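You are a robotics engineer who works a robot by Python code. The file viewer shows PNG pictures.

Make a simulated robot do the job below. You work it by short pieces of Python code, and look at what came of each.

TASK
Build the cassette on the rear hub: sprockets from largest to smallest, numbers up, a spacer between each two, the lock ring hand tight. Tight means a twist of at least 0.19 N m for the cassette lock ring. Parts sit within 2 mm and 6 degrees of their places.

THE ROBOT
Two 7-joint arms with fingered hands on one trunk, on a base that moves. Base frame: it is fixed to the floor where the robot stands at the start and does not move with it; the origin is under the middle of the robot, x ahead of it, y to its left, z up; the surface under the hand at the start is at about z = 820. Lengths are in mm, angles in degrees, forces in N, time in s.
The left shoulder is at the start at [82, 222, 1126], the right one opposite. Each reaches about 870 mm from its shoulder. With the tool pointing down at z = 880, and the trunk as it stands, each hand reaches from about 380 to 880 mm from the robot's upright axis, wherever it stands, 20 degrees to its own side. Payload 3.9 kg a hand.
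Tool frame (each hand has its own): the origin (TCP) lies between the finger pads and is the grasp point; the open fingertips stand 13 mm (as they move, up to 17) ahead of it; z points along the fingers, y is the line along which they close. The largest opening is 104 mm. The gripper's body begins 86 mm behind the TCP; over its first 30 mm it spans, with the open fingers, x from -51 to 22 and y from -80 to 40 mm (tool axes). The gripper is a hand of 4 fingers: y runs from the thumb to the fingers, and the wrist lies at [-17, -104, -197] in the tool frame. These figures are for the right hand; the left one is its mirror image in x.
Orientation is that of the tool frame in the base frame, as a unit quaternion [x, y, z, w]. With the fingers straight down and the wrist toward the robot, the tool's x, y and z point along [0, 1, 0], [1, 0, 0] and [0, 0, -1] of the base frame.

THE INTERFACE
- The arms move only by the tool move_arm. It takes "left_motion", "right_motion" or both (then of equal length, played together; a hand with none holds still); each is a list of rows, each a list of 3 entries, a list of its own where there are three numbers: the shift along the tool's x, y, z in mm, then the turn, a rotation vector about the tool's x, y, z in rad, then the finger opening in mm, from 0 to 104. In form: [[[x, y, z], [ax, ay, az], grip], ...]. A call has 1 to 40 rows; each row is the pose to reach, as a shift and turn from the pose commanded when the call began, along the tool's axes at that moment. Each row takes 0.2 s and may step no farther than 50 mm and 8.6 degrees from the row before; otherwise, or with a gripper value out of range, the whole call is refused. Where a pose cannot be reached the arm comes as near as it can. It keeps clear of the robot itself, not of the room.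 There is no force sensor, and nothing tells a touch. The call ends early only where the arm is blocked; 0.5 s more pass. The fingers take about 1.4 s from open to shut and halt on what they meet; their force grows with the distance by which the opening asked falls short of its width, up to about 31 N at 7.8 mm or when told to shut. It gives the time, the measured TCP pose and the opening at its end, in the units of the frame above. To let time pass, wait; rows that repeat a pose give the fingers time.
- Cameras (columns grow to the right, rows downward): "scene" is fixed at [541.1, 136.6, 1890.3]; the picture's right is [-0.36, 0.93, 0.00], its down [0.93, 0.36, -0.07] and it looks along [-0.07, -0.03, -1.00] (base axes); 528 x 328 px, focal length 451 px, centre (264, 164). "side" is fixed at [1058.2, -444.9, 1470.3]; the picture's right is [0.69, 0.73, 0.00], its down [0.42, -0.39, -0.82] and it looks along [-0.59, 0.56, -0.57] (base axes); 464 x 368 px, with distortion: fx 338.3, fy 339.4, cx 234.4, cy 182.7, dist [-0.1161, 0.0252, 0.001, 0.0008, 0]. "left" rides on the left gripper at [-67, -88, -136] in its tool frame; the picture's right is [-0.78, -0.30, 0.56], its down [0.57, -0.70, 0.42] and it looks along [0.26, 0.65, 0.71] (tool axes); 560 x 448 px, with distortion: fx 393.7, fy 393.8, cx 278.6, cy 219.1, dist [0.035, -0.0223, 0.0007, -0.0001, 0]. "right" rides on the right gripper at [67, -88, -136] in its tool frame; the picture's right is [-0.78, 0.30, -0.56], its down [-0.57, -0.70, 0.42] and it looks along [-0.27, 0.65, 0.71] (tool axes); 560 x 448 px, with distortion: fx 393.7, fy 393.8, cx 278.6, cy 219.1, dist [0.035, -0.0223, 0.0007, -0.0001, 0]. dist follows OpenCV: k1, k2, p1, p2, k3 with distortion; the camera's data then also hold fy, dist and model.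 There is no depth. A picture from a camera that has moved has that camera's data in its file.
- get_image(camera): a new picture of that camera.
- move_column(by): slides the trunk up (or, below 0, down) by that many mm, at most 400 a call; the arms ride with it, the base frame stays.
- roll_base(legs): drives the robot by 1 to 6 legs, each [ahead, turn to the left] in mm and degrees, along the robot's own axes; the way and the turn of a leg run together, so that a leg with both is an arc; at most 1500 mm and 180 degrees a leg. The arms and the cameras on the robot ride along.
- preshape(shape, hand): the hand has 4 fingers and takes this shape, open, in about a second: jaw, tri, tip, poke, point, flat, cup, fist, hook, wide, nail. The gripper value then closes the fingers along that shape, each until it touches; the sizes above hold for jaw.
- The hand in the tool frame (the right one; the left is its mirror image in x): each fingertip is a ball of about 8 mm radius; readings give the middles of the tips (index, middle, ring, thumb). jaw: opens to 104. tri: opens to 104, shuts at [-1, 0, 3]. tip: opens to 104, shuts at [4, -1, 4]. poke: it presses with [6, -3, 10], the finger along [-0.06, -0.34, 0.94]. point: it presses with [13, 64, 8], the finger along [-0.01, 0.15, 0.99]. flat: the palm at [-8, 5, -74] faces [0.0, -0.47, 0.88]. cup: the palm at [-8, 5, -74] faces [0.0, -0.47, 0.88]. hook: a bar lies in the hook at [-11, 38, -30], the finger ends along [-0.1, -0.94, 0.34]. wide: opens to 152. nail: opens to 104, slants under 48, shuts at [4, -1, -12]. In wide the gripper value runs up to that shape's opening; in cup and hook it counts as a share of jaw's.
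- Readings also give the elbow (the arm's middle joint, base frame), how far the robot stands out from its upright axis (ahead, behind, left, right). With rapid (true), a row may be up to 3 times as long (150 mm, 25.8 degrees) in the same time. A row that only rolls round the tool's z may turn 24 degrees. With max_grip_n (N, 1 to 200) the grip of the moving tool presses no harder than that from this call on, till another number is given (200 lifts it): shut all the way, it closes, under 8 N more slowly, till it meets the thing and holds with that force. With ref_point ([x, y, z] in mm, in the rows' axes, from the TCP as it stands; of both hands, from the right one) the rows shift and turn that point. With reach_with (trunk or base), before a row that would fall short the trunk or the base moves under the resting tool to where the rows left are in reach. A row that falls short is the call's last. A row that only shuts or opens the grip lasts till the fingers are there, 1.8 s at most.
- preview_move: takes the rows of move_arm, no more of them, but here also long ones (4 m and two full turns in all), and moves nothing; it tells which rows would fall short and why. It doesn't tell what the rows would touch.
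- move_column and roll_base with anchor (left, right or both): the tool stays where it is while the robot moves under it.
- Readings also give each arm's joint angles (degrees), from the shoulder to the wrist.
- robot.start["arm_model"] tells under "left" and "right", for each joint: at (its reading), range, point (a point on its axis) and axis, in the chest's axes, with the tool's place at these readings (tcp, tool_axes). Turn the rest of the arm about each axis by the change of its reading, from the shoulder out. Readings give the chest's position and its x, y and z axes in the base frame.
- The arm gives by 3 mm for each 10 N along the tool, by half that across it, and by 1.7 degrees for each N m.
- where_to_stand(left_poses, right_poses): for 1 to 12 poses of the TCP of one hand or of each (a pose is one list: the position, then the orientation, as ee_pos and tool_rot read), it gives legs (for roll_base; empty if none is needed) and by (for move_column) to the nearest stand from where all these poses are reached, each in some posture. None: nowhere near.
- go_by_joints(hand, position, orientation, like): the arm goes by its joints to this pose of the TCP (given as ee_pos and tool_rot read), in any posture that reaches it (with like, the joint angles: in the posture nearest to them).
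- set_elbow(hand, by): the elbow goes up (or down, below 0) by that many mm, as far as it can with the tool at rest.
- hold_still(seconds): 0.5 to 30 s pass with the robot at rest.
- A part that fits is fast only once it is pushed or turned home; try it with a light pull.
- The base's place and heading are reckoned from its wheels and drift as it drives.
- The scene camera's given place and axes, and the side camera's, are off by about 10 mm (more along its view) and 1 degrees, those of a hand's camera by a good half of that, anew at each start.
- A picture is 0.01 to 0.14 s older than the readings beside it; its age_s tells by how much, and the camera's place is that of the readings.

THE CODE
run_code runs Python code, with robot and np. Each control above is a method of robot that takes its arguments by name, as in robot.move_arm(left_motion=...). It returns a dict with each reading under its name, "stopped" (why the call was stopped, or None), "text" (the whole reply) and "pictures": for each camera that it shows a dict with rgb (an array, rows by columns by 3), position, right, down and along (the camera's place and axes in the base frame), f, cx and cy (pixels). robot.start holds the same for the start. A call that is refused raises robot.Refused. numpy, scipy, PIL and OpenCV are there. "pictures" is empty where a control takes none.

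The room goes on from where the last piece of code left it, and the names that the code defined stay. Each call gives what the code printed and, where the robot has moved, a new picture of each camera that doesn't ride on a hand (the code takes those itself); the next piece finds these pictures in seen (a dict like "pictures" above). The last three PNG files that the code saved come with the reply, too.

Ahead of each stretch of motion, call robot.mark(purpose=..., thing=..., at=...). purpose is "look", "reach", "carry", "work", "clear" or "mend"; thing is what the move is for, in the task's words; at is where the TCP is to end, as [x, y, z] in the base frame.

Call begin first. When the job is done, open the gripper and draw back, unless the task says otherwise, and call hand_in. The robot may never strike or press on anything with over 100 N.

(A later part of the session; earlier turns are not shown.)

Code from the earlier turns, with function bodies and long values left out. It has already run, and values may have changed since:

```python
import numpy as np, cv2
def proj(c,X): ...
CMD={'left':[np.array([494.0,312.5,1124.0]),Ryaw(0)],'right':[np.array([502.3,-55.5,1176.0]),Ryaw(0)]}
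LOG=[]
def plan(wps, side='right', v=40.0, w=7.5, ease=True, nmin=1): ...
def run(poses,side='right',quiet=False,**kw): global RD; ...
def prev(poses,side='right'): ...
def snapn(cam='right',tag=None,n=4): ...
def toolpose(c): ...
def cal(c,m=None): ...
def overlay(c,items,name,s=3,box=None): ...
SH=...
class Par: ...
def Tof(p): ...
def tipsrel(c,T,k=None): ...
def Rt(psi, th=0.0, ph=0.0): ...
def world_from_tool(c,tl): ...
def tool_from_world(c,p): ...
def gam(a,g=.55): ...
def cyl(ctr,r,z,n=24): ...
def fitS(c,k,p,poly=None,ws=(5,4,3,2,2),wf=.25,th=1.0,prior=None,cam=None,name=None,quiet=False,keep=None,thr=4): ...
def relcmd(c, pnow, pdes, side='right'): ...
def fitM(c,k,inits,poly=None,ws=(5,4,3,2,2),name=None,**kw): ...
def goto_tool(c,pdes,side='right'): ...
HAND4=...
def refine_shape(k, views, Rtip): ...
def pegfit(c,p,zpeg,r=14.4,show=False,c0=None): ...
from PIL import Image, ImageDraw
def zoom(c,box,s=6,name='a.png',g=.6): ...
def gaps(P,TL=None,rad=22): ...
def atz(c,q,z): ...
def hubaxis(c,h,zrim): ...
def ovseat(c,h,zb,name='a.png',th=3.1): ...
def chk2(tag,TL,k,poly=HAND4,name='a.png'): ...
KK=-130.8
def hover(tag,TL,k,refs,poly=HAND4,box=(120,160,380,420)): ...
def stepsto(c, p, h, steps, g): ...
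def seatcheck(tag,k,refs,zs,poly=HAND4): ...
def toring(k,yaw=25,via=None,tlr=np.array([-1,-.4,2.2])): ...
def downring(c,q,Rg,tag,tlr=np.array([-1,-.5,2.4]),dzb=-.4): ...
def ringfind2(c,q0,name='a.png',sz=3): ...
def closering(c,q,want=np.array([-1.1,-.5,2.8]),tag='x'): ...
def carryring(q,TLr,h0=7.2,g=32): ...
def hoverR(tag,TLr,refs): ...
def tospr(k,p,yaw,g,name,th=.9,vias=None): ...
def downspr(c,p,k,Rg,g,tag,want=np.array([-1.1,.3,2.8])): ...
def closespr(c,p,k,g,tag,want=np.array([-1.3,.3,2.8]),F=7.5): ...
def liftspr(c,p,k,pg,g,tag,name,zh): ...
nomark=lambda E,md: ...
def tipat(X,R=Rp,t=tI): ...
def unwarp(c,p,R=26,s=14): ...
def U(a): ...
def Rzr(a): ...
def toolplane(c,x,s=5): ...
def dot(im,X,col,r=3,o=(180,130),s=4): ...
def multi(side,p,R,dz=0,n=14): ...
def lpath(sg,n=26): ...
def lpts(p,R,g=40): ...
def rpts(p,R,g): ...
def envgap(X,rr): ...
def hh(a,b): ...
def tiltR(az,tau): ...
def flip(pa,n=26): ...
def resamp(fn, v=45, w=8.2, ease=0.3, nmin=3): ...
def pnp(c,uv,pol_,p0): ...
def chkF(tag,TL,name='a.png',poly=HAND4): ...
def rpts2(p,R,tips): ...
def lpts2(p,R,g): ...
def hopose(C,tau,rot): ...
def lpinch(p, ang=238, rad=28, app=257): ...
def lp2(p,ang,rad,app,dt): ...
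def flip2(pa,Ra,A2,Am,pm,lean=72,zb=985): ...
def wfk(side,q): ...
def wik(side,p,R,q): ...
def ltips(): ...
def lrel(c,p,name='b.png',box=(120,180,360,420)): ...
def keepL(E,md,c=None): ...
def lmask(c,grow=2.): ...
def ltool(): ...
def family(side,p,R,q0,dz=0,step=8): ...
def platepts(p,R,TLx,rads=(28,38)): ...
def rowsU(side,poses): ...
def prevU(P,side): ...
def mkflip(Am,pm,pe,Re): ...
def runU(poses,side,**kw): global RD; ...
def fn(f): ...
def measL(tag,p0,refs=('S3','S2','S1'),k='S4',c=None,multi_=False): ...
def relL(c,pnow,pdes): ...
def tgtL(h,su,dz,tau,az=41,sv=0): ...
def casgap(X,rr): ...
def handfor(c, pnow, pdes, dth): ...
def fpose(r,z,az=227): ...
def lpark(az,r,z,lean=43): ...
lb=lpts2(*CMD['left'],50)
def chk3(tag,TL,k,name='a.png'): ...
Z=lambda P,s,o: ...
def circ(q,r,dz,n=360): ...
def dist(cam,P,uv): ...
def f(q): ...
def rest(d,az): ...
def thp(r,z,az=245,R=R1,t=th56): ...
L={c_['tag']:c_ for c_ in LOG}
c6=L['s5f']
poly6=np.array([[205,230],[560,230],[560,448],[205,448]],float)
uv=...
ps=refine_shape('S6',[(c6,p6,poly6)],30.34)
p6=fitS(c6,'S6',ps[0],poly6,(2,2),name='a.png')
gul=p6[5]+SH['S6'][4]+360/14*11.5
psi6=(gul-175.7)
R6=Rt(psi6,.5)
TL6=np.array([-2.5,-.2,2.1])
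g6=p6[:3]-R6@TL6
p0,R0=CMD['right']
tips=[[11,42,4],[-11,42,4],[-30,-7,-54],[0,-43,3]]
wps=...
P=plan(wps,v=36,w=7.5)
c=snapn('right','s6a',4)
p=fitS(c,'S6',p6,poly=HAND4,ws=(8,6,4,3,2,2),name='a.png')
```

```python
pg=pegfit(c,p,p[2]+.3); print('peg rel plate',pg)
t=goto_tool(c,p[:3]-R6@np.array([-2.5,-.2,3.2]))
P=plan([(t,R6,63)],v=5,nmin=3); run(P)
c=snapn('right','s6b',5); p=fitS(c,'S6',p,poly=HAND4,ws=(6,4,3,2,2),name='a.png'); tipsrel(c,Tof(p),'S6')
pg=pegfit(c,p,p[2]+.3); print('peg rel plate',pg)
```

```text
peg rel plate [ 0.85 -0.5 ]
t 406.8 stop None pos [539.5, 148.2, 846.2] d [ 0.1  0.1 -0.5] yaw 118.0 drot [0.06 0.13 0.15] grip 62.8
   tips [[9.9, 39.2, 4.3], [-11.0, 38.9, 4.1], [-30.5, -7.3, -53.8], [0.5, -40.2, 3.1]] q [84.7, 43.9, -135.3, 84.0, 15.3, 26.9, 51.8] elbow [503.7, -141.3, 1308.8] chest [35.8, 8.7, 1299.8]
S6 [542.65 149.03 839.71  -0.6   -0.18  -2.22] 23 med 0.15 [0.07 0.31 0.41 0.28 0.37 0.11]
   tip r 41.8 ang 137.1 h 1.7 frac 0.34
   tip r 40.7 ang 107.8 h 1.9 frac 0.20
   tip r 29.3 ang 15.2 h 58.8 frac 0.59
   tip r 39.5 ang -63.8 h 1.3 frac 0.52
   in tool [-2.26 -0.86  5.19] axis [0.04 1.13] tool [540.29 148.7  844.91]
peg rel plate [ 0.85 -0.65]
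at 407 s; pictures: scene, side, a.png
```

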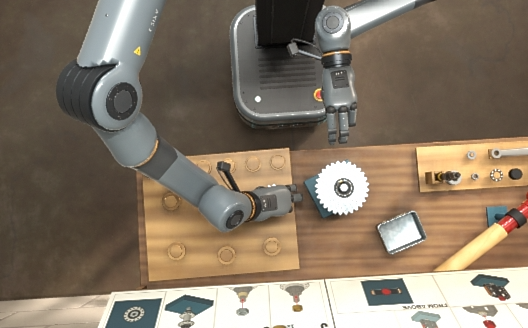

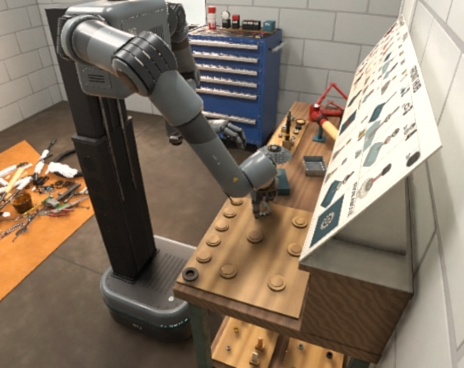

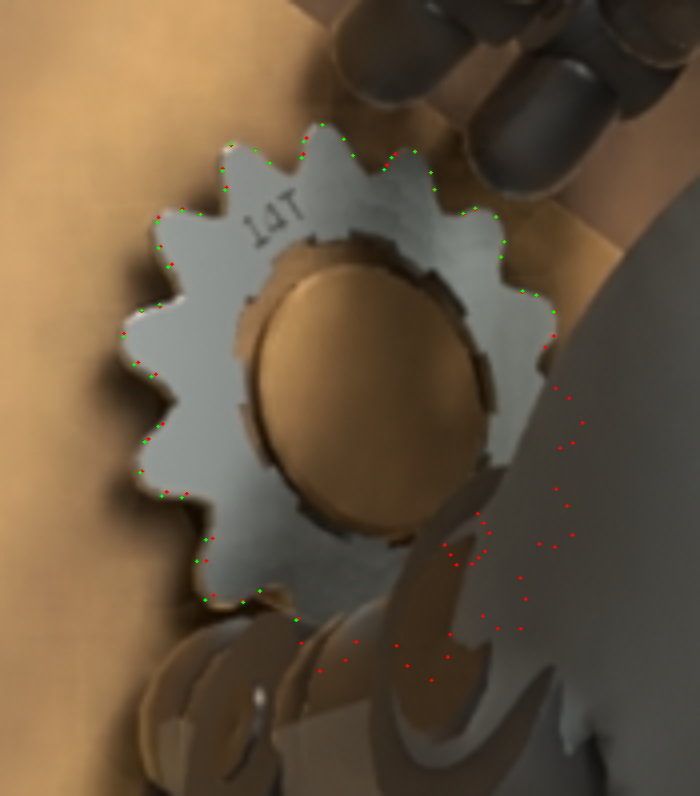

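```python
t=CMD['right'][0]+np.array([.7,-.8,-2.9])
run([(t,R6,60),(t,R6,46)],max_grip_n=6.5)
c=snapn('right','s6c',5); p=fitS(c,'S6',p,poly=HAND4,ws=(6,4,3,2,2),name='a.png'); tipsrel(c,Tof(p),'S6')
pg=pegfit(c,p,p[2]+.3); print('peg rel plate',pg); TL=tool_from_world(c,p)
```

```text
t 408.2 stop None pos [540.4, 146.6, 843.3] d [ 0.3 -0.7 -0.5] yaw 117.9 drot [0.06 0.13 0.04] grip 52.3
   tips [[9.7, 32.8, 4.1], [-11.3, 35.5, 4.2], [-30.5, -7.2, -59.2], [0.6, -35.1, 3.1]] q [84.3, 43.8, -135.2, 83.6, 15.3, 27.0, 51.6] elbow [503.3, -140.7, 1307.8] chest [35.7, 8.7, 1299.9]
S6 [543.31 149.83 840.44  -0.45  -0.18  -2.22] 20 med 0.13 [0.06 0.33 0.44 0.32 0.36 0.12]
   tip r 34.8 ang 140.3 h -0.8 frac 0.46
   tip r 36.5 ang 105.9 h -0.9 frac 0.12
   tip r 29.5 ang 13.5 h 61.8 frac 0.53
   tip r 35.4 ang -64.6 h -1.0 frac 0.49
   in tool [-2.3   0.17  2.71] axis [0.03 0.96] tool [541.36 148.59 843.15]
peg rel plate [ 1.  -0.5]
at 408 s; pictures: scene, side, a.png
```

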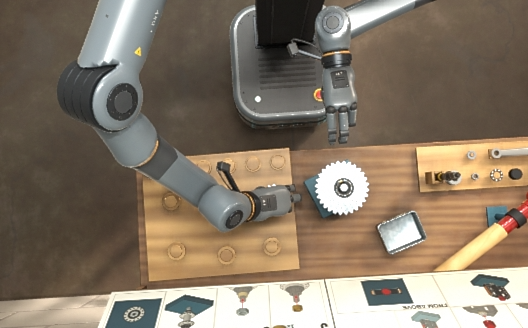

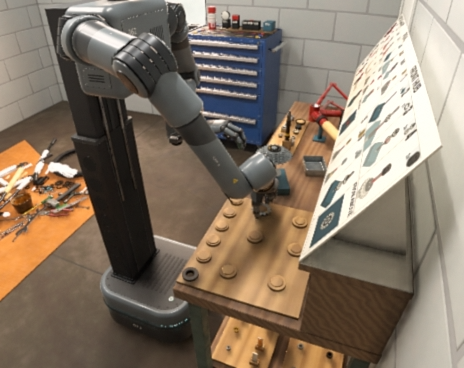

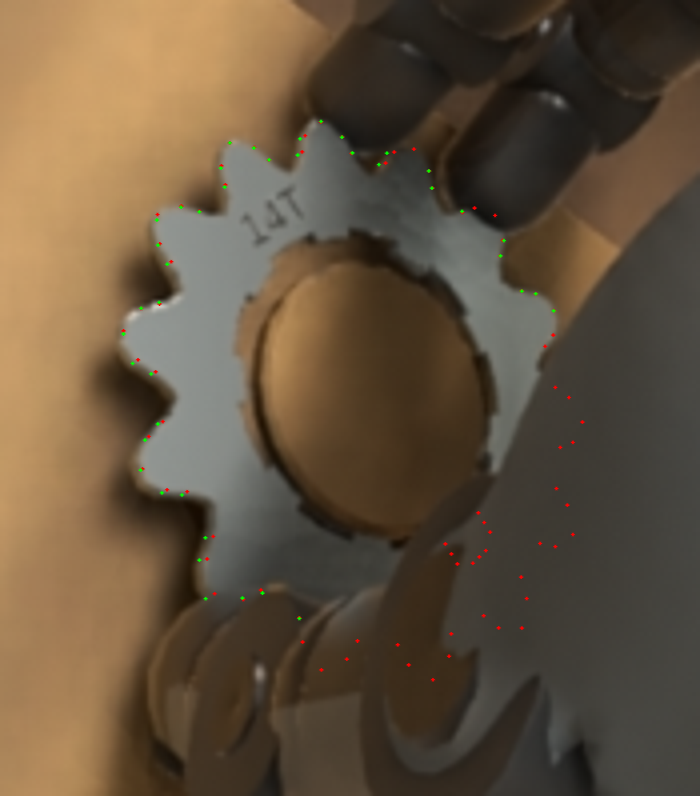

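```python
p0=CMD['right'][0]
robot.mark(purpose='carry',thing='14T sprocket',at=[471,281,972])
P=[(p0+np.array(d),R6,46) for d in ([.5,-.3,1.5],[.7,-.4,4.5],[.7,-.4,10],[2,-3,18],[4,-7,25])]
run(P)
c,p,T2=chk3('s6d',TL,'S6')
```

```text
t 409.7 stop None pos [544.1, 139.3, 868.1] d [ 0.  -1.  -0.7] yaw 117.9 drot [0.06 0.13 0.04] grip 44.3
   tips [[8.8, 28.5, 3.0], [-10.8, 31.7, 4.0], [-29.2, -5.5, -59.7], [0.5, -32.2, 3.2]] q [87.0, 47.8, -134.7, 86.7, 10.4, 27.9, 55.7] elbow [501.6, -153.2, 1325.3] chest [37.1, 8.3, 1298.4]
S6 [549.55 151.29 851.23  -3.46   0.65  -6.25] 14 med 0.31 [0.39 1.49 2.03 0.91 0.77 0.31]
   tip r 27.4 ang 167.5 h 14.9 frac 0.52
   tip r 23.2 ang 122.2 h 14.8 frac 0.76
   tip r 24.4 ang -11.9 h 76.9 frac 0.54
   tip r 41.9 ang -70.2 h 11.6 frac 0.27
   in tool [-9.46  7.67 17.42] axis [-2.12  3.25] tool [544.88 139.95 868.59]
   drift [18.    5.14]
at 410 s; pictures: scene, side, a.png
```

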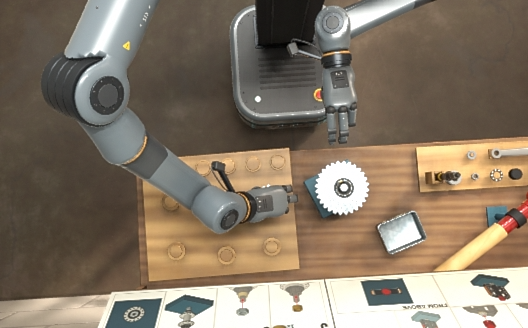

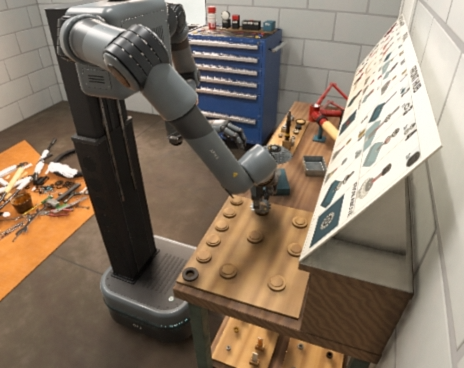

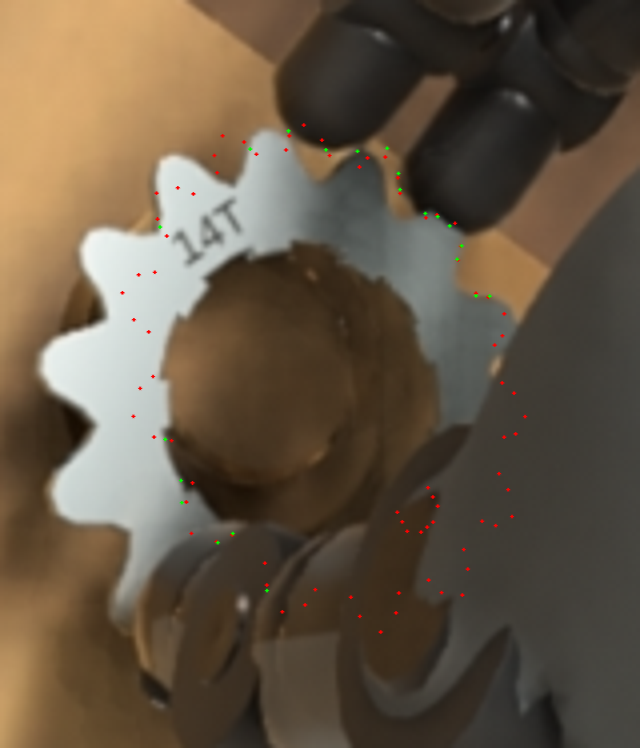

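```python
zoom(c,(150,220,370,440),4,'a.png',.6)
cl=snapn('left','zl28',4); Image.fromarray(cl['rgb']).save('b.png')
sd=robot.get_image(camera='side')['pictures']['side']; zoom(sd,(230,170,300,235),12,'c.png',.8)
```

```text
at 410 s; pictures: a.png, b.png, c.png
```

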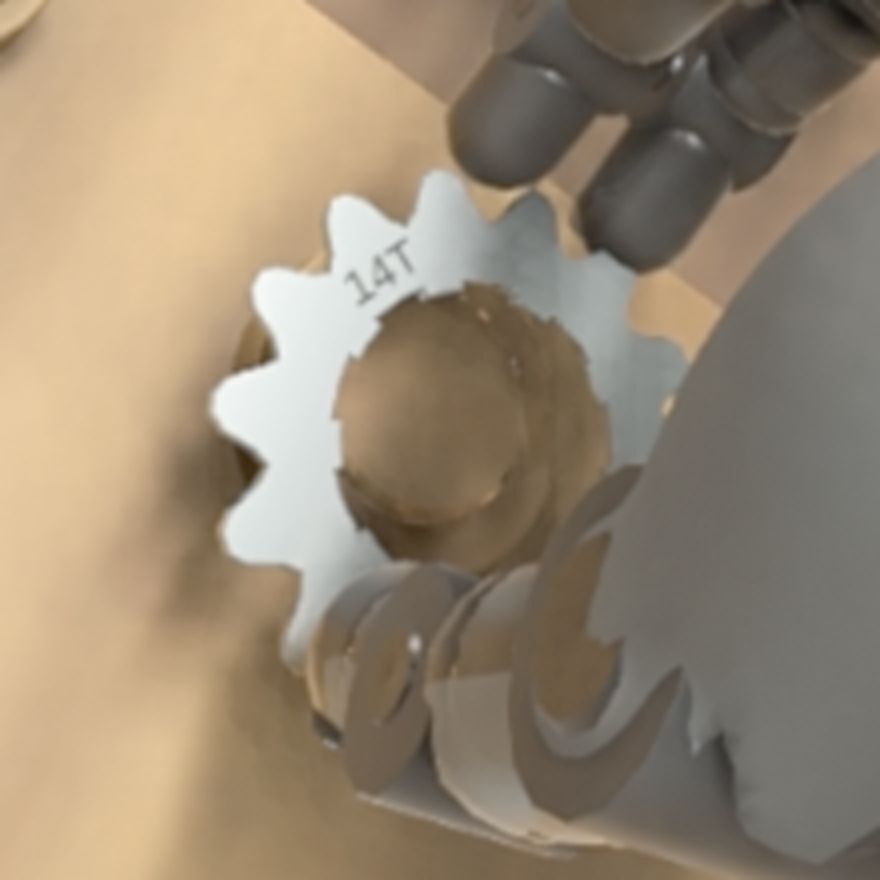

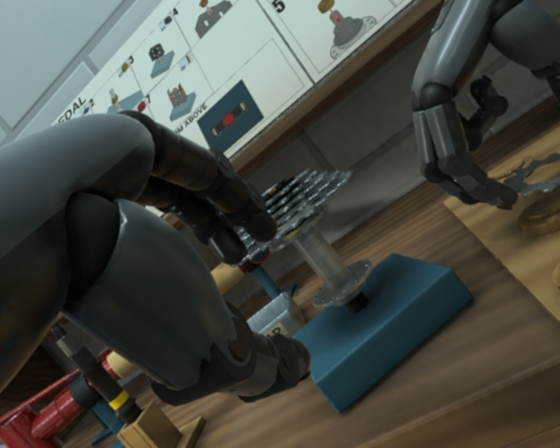

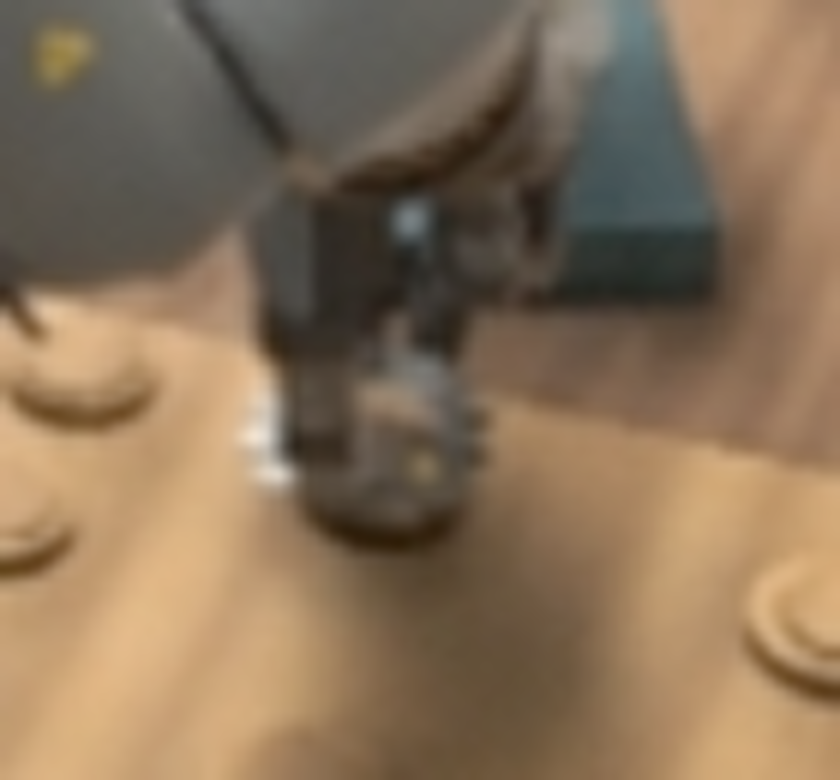

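```python
uv=Z([(682,348),(622,262),(537,193),(440,170),(340,197),(260,274),(212,408),(225,540),(288,660)],4,(150,220))
pp=pnp(c,uv,[(30.34,360/14*i) for i in range(3,12)],world_from_tool(c,TL))
poly=np.array([[560,180],[430,120],[350,120],[290,160],[258,225],[262,258],[275,268],[290,266],[296,284],[312,290],[322,300],[308,334],[284,345],[278,360],[238,358],[224,385],[225,448],[560,448]],float)
p=fitS(c,'S6',pp,poly=poly,ws=(3,2,2),name='a.png'); tipsrel(c,Tof(p),'S6')
zoom(cl,(470,120,560,240),8,'b.png',.6)
```

```text
pnp [548.8 138.3 858.8   9.5   3.3  -1.6] rms 0.78
S6 [548.74 136.86 861.77   7.62  -0.03  -2.18] 17 med 0.11 [0.07 0.5  0.77 0.61 0.61 0.14]
   tip r 35.0 ang 137.8 h 0.9 frac 0.36
   tip r 37.4 ang 106.4 h -1.7 frac 0.14
   tip r 32.0 ang 41.3 h 64.3 frac 0.61
   tip r 27.1 ang -64.4 h 6.7 frac 0.50
   in tool [-1.97 -4.6   6.78] axis [ 3.66 -6.2 ] tool [544.88 139.95 868.59]
at 410 s; pictures: a.png, b.png
```

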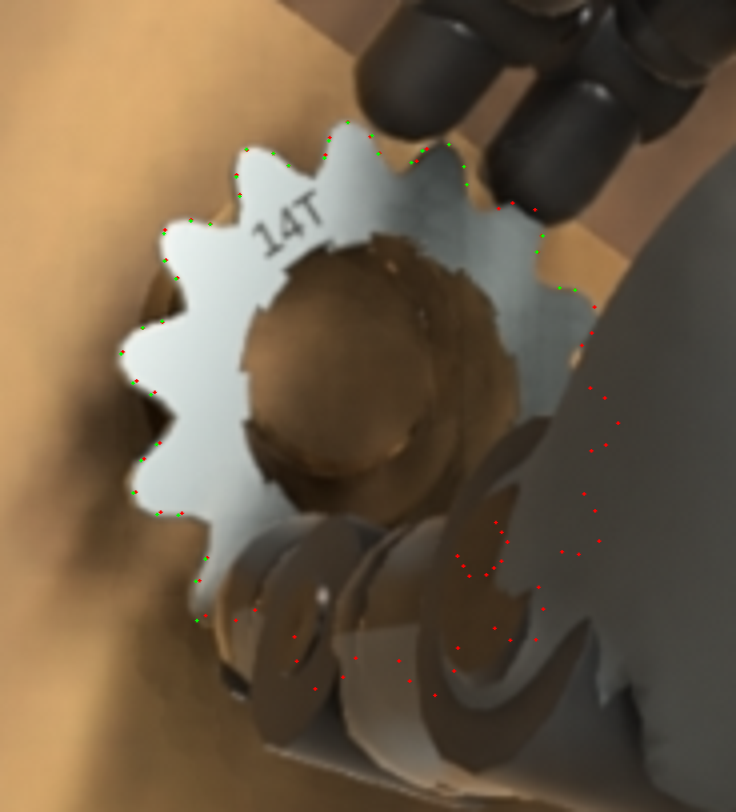

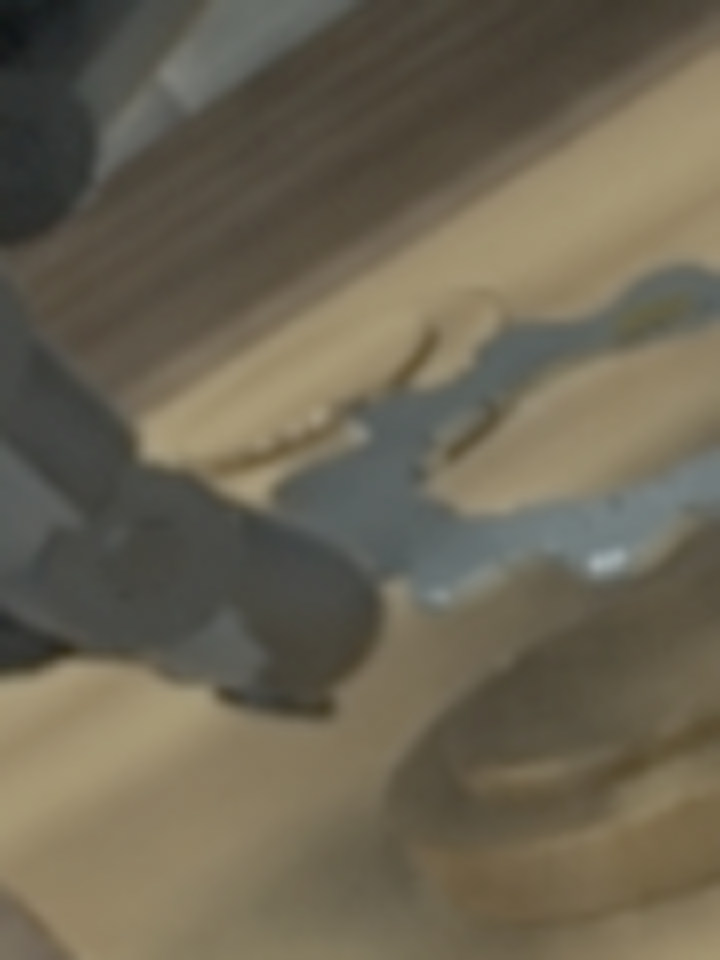

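```python
cd=c; pd=p.copy()
pgw=np.array([544.3,149.3]); 
cc=dict(c); cc['rgb']=gam(c['rgb'],.5)
cm=cal(c); overlay(cc,[(proj(cm,cyl(pgw,14.4,840.7,48)),(255,0,0)),(proj(cm,cyl(pgw,21,838.3,48)),(0,255,0))],'a.png',7,(200,270,320,390))
c3=L.get('s6c') or [x for x in LOG if x['tag']=='s6c'][0]
print(toolpose(c3)[0]-c3['cmd']['right'][0],toolpose(cd)[0]-cd['cmd']['right'][0])
```

```text
[ 1.31095266  1.24002538 -0.63435768] [ 0.82884539 -0.3969203  -0.19341285]
at 410 s; pictures: a.png
```

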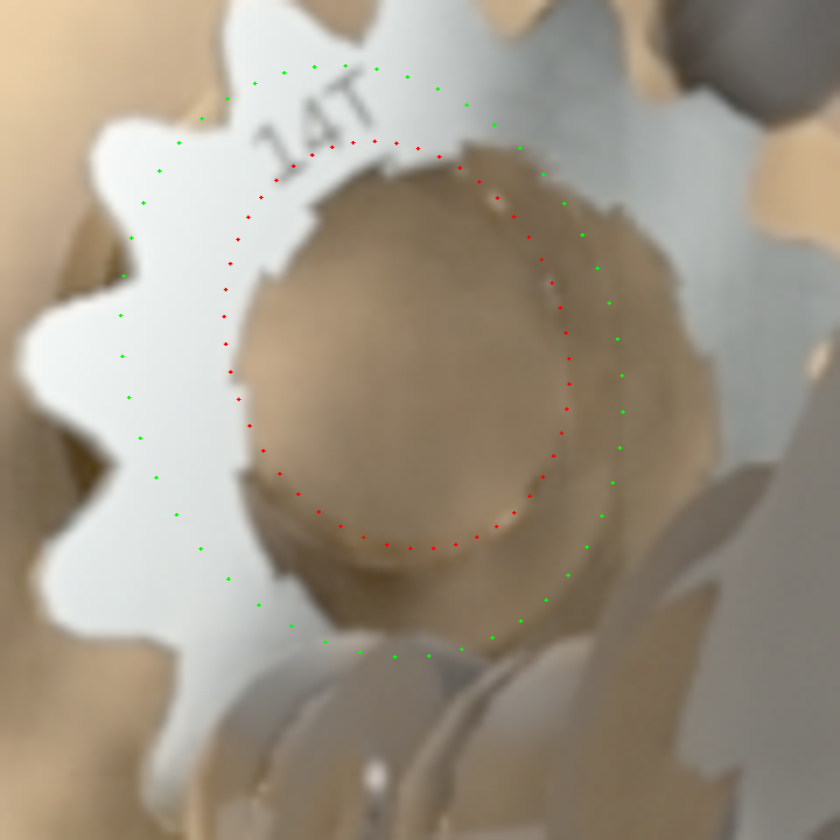

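```python
robot.mark(purpose='mend',thing='14T sprocket',at=[540,152,847])
a=relcmd(cd,pd,[546,144,855,5,0,pd[5]]); b=relcmd(cd,pd,[544.3,149.3,845.5,2,0,pd[5]])
P=plan([(*a,46),(*b,46)],v=4.5,w=2); print(len(P)); run(P)
TLd=tool_from_world(cd,pd)
c=snapn('right','s6e',5); p=fitS(c,'S6',world_from_tool(c,TLd),poly=poly,ws=(4,3,2,2),name='a.png'); tipsrel(c,Tof(p),'S6')
cc=dict(c); cc['rgb']=gam(c['rgb'],.5); cm=cal(c); overlay(cc,[(proj(cm,cyl(pgw,14.4,840.7,48)),(255,0,0)),(proj(cm,cyl(p,14.4,840.7,48)),(0,255,0))],'b.png',7,(200,270,320,390))
```

```text
6
t 411.5 stop None pos [539.0, 154.5, 852.0] d [-0.6  1.1 -0.2] yaw 118.0 drot [0.45 0.22 0.04] grip 44.6
   tips [[9.4, 30.2, 3.6], [-10.8, 31.7, 4.0], [-30.1, -6.5, -53.9], [0.5, -32.2, 3.2]] q [86.4, 41.5, -134.9, 80.5, 3.6, 28.9, 66.9] elbow [502.9, -124.5, 1309.8] chest [36.9, 8.3, 1298.6]
S6 [542.42 153.22 847.33   4.84  -5.19   1.3 ] 4 med 0.17 [0.24 2.93 4.32 3.56 2.4  0.72]
   tip r 34.0 ang 136.0 h -0.8 frac 0.29
   tip r 34.5 ang 102.2 h -4.7 frac 0.98
   tip r 37.7 ang 28.5 h 52.8 frac 0.11
   tip r 30.1 ang -66.6 h 4.5 frac 0.41
   in tool [-1.76 -1.91  4.26] axis [ 9.57 -5.88] tool [540.01 154.44 851.53]
at 412 s; pictures: scene, side, a.png, b.png
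```

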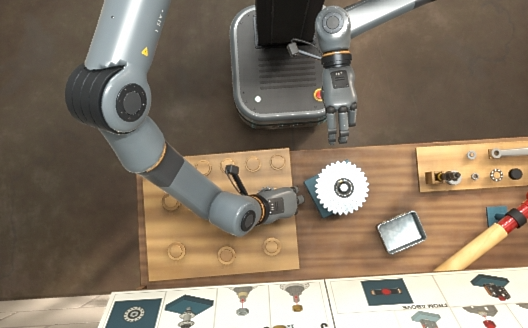

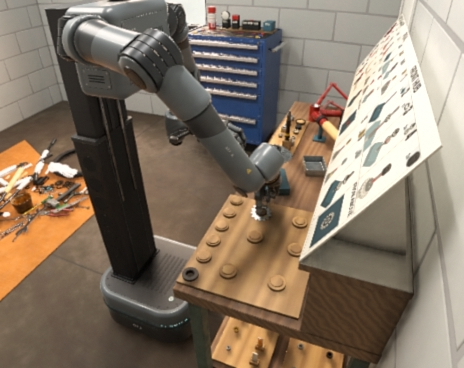

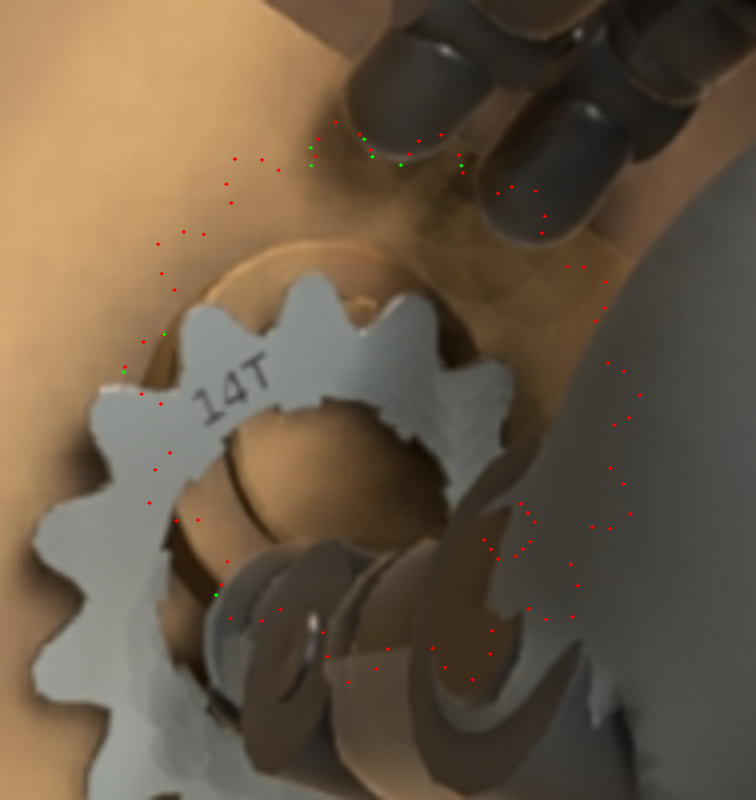

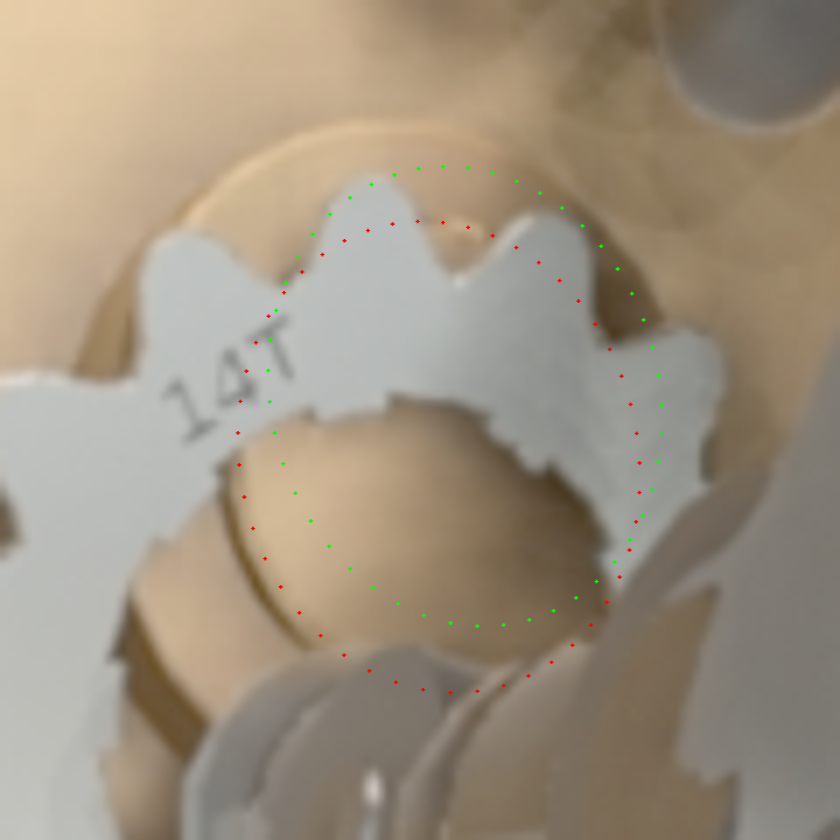

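```python
zoom(c,(150,248,350,448),5,'a.png',.6)
cl=snapn('left','zl29',4); zoom(cl,(470,120,560,260),7,'b.png',.6)
sd=robot.get_image(camera='side')['pictures']['side']; zoom(sd,(230,170,300,235),12,'c.png',.8)
```

```text
at 412 s; pictures: a.png, b.png, c.png
```

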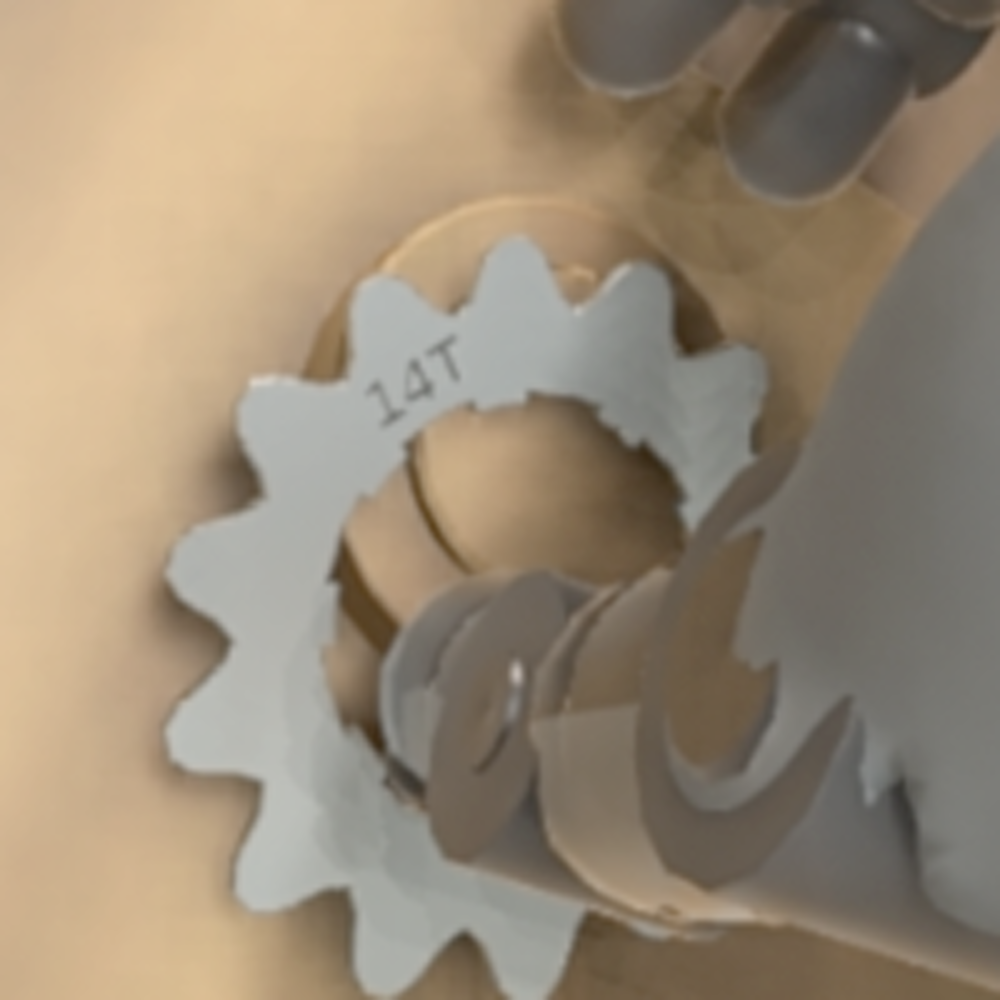

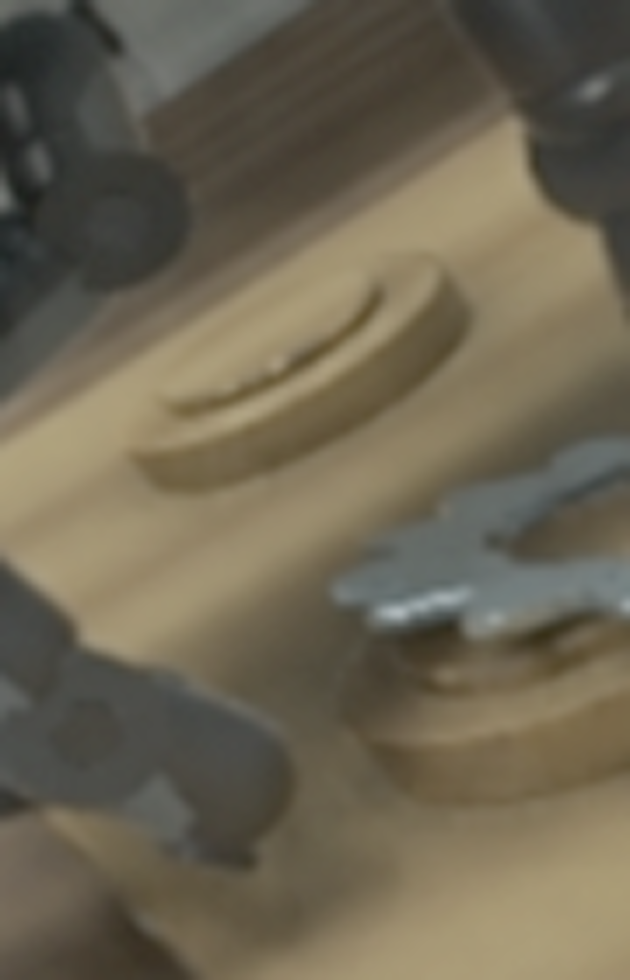

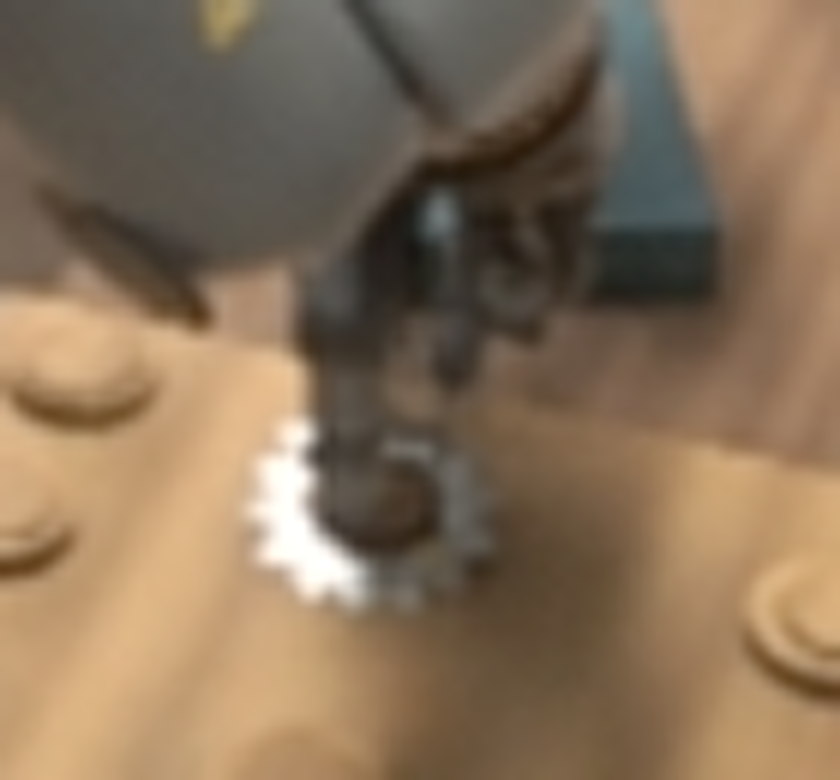

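```python
uv=Z([(757,360),(645,265),(517,236),(372,280),(245,392),(167,572),(170,745),(248,900),(385,995)],5,(150,248))
pp=pnp(c,uv,[(30.34,360/14*i) for i in range(4,13)],[550,135,840,10,0,-2])
poly2=np.array([[560,180],[430,120],[350,120],[290,160],[258,225],[262,258],[275,268],[290,266],[296,284],[312,290],[322,300],[308,334],[284,345],[278,360],[238,358],[224,385],[225,410],[240,424],[290,440],[300,448],[560,448]],float)
p=fitS(c,'S6',pp,poly=poly2,ws=(3,2,2),name='a.png'); tipsrel(c,Tof(p),'S6'); pe=p.copy(); ce=c
d=p[:2]-pgw; print('off peg',d.round(1),np.hypot(*d),np.degrees(np.arctan2(d[1],d[0])))
```

```text
pnp [553.4 137.5 839.5  12.3   8.6  -3.6] rms 0.78
S6 [553.42 137.32 839.63  13.31   9.16  -3.77] 21 med 0.09 [0.08 0.13 0.25 0.32 0.34 0.16]
   tip r 52.8 ang 136.4 h -8.2 frac 0.31
   tip r 52.6 ang 114.2 h -9.4 frac 0.45
   tip r 44.9 ang 84.9 h 57.8 frac 0.31
   tip r 8.9 ang -91.3 h 13.5 frac 0.45
   in tool [ -4.46 -20.51  13.19] axis [  0.79 -19.71] tool [540.01 154.44 851.53]
off peg [  9.1 -12. ] 15.052897500752154 -52.73071221657626
at 412 s; pictures: a.png
```

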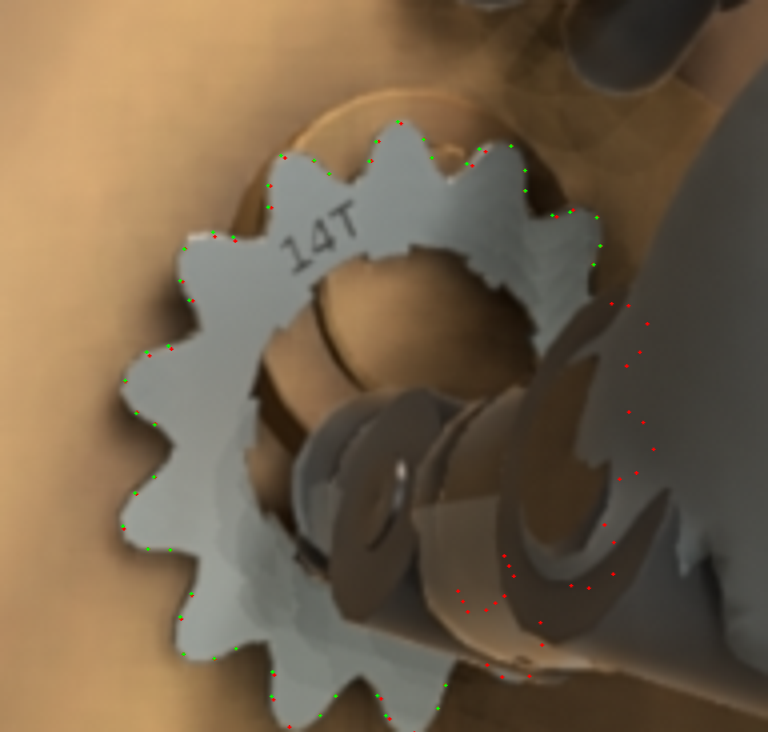

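```python
ga=pe[5]+360/14*11.5; R7=Rt(ga-175.7,1.2); print(ga)
def thpose(T,g,R=R7): return np.array(T)-R@np.array([0.2,-(g/2+8.6),3.1-max(g-60,0)*.035])
T0=np.r_[pe[:2]+U(ga)[:2]*43,840.0]
t0=goto_tool(ce,thpose(T0,96)); print(t0,CMD['right'][0])
p0,R0=CMD['right']
P=plan([(p0+[2,-2,3],R0,75),(t0+[0,0,6],R7,96),(t0,R7,96)],v=4,w=3); print(len(P))
for p_,R_,g_ in P:
    w=p_+R_@np.array([0.2,-(g_/2+8.6),2.5]); T=Tof(pe); l=T[1].T@(w-T[0]); print(np.hypot(*l[:2]).round(1),l[2].round(1),round(g_), end=' | ')
print(np.array([envgap(*rpts2(p_,R_,[[11,55,4],[-11,55,4],[-30,-7,-54],[0,-56,2]])) for p_,R_,g_ in P]).min(0).round())
```

```text
291.94727512073706
[544.26401475 147.24453724 843.68346553] [539.61176849 153.44091557 852.18411424]
8
14.1 18.7 58 | 20.9 22.7 71 | 27.9 24.2 82 | 36.1 21.7 92 | 40.4 18.0 96 | 41.1 15.7 96 | 41.6 13.7 96 | 42.0 12.2 96 | [ 23.  28.  -8. 287.]
at 412 s; pictures: none, as the robot has not moved
```

```python
P=plan([(t0+[-1,1,4],R7,96),(t0,R7,96)],v=3,w=2.5); print(len(P))
robot.mark(purpose='mend',thing='14T sprocket',at=[544,147,843])
run(P)
c=snapn('right','s6f',5); p=fitS(c,'S6',pe,poly=HAND4,ws=(5,4,3,2,2),name='a.png'); tipsrel(c,Tof(p),'S6')
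tp,tR=toolpose(c); print([(tp+tR@np.array(x)).round(1) for x in c['rd']['right_fingertips']]); zoom(c,(130,200,380,448),4,'b.png',.6)
cl=snapn('left','zl30',4); zoom(cl,(440,120,560,260),7,'c.png',.6)
```

```text
5
t 413.0 stop None pos [545.1, 146.9, 842.1] d [ 0.8 -0.3 -1.6] yaw 116.3 drot [-0.04  0.06  0.1 ] grip 95.7
   tips [[13.0, 56.0, 4.4], [-10.8, 55.7, 3.3], [-30.1, -6.5, -53.9], [-0.4, -57.5, 1.9]] q [79.6, 46.6, -128.5, 81.2, 4.6, 27.6, 59.3] elbow [502.7, -160.3, 1290.2] chest [36.9, 8.3, 1298.6]
S6 [553.38 136.31 840.26  11.75   8.48  -3.97] 15 med 0.08 [0.09 0.3  0.44 0.47 0.74 0.21]
   tip r 69.3 ang 132.7 h -18.9 frac 0.16
   tip r 68.4 ang 112.9 h -16.8 frac 0.39
   tip r 32.9 ang 68.5 h 53.7 frac 0.66
   tip r 42.3 ang -62.1 h 9.8 frac 0.59
   in tool [ -2.1  -14.14   1.97] axis [ -2.13 -13.01] tool [545.21 147.99 842.53]
[array([508.5, 192.4, 839.3]), array([530. , 202.7, 840.3]), array([575.7, 154.7, 896.2]), array([571.2,  96.8, 839.4])]
at 413 s; pictures: scene, side, a.png, b.png, c.png
```

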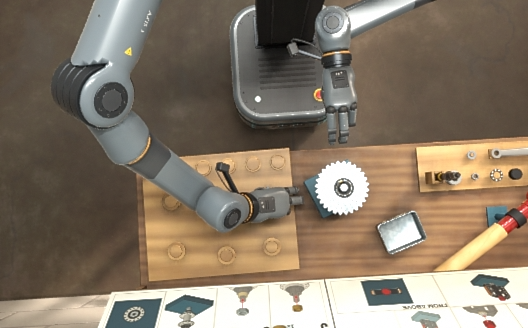

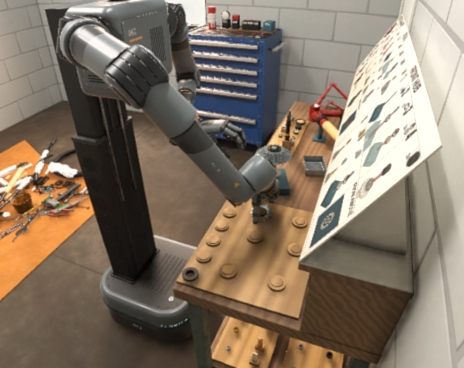

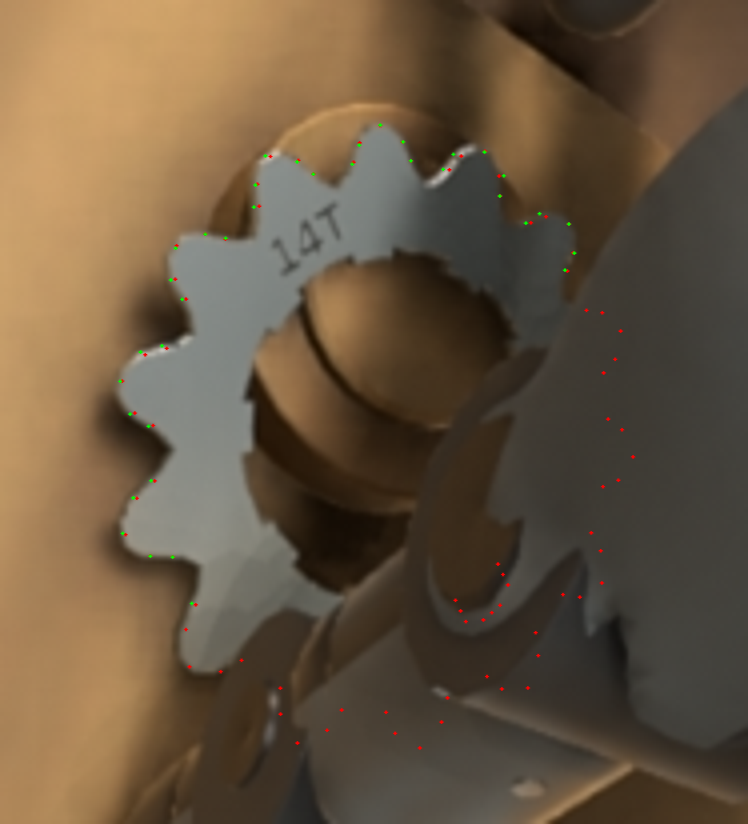

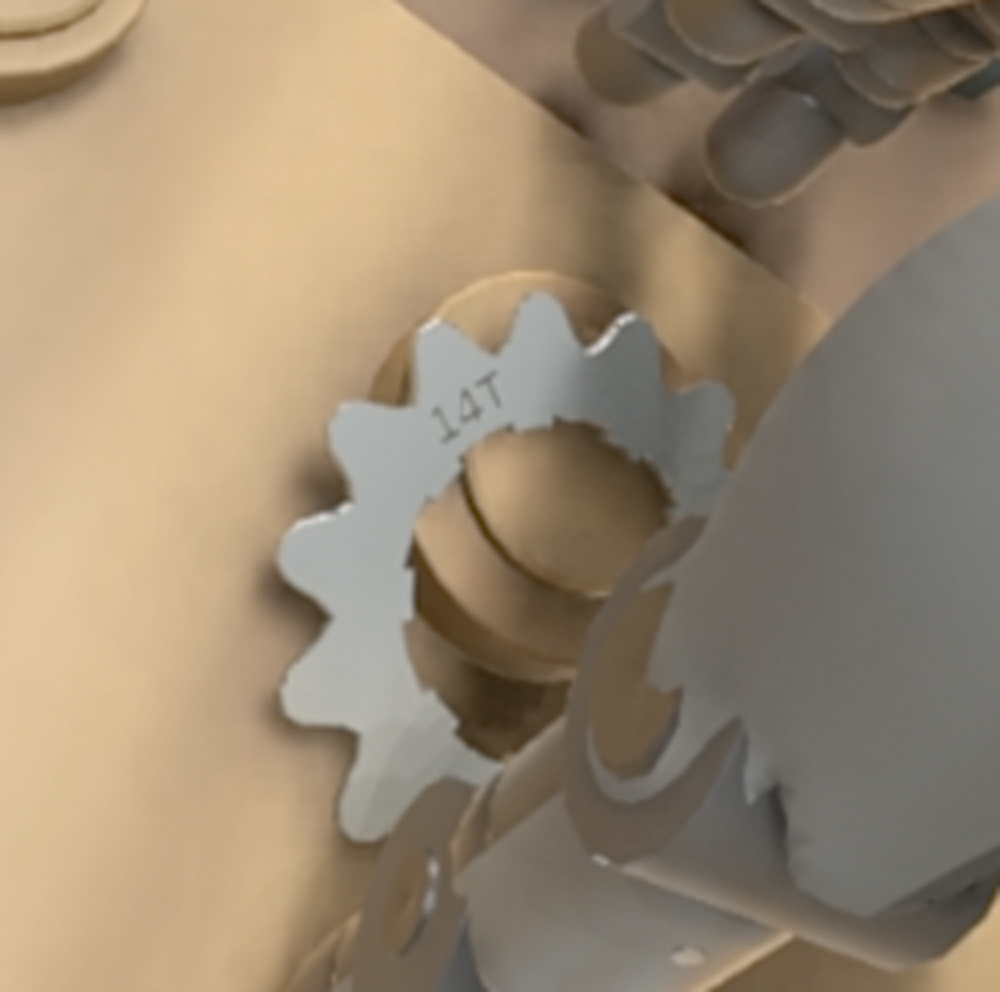

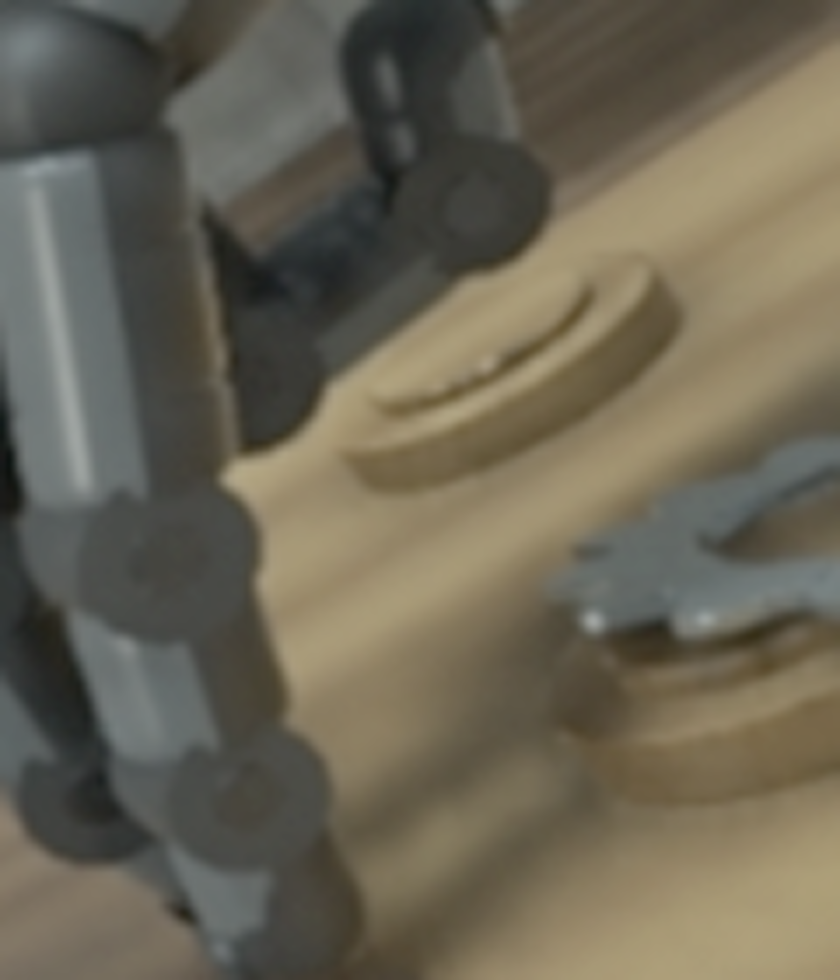

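```python
p0=CMD['right'][0]; sh=np.array([-5.8,4.3,0.]); lat=np.array([-1.4,-.7,0])
P=[(p0+lat,R7,92),(p0+lat,R7,87)]+[(p0+lat+(sh-lat)*f_+[0,0,.5*f_],R7,87-23*f_) for f_ in np.linspace(0,1,7)[1:]]
run(P)
c=snapn('right','s6g',5); p=fitM(c,'S6',[[544.3+dx,148.8+dy,840,0,0,k_] for dx,dy in ((0,0),(2,-2),(-1,1),(2,1),(-2,-1)) for k_ in (-4,2,-10)],poly=HAND4,name='a.png'); tipsrel(c,Tof(p),'S6')
zoom(c,(130,200,380,448),4,'b.png',.6)
```

```text
t 415.3 stop None pos [539.1, 152.0, 843.4] d [ 0.6  0.5 -0.8] yaw 116.3 drot [-0.12 -0.07  0.1 ] grip 59.0
   tips [[10.0, 38.6, 4.5], [-11.3, 35.4, 3.3], [-29.8, -6.4, -55.9], [-0.6, -37.9, 2.4]] q [80.0, 46.4, -128.5, 82.1, 4.4, 26.6, 59.8] elbow [503.1, -158.3, 1291.4] chest [36.8, 8.1, 1298.6]
score 11 S6 [545.68 158.09 825.59   7.72  19.72   6.69] 10 med 0.18 [0.26 0.79 1.   0.51 0.55 0.25]
   tip r 41.9 ang 137.5 h -0.0 frac 0.35
   tip r 35.0 ang 108.5 h 7.0 frac 0.22
   tip r 10.4 ang 91.7 h 77.4 frac 0.57
   tip r 38.0 ang -88.7 h 23.6 frac 0.55
   in tool [-7.77  3.25 18.4 ] axis [-13.76 -14.3 ] tool [540.37 151.44 843.95]
at 415 s; pictures: scene, side, a.png, b.png
```

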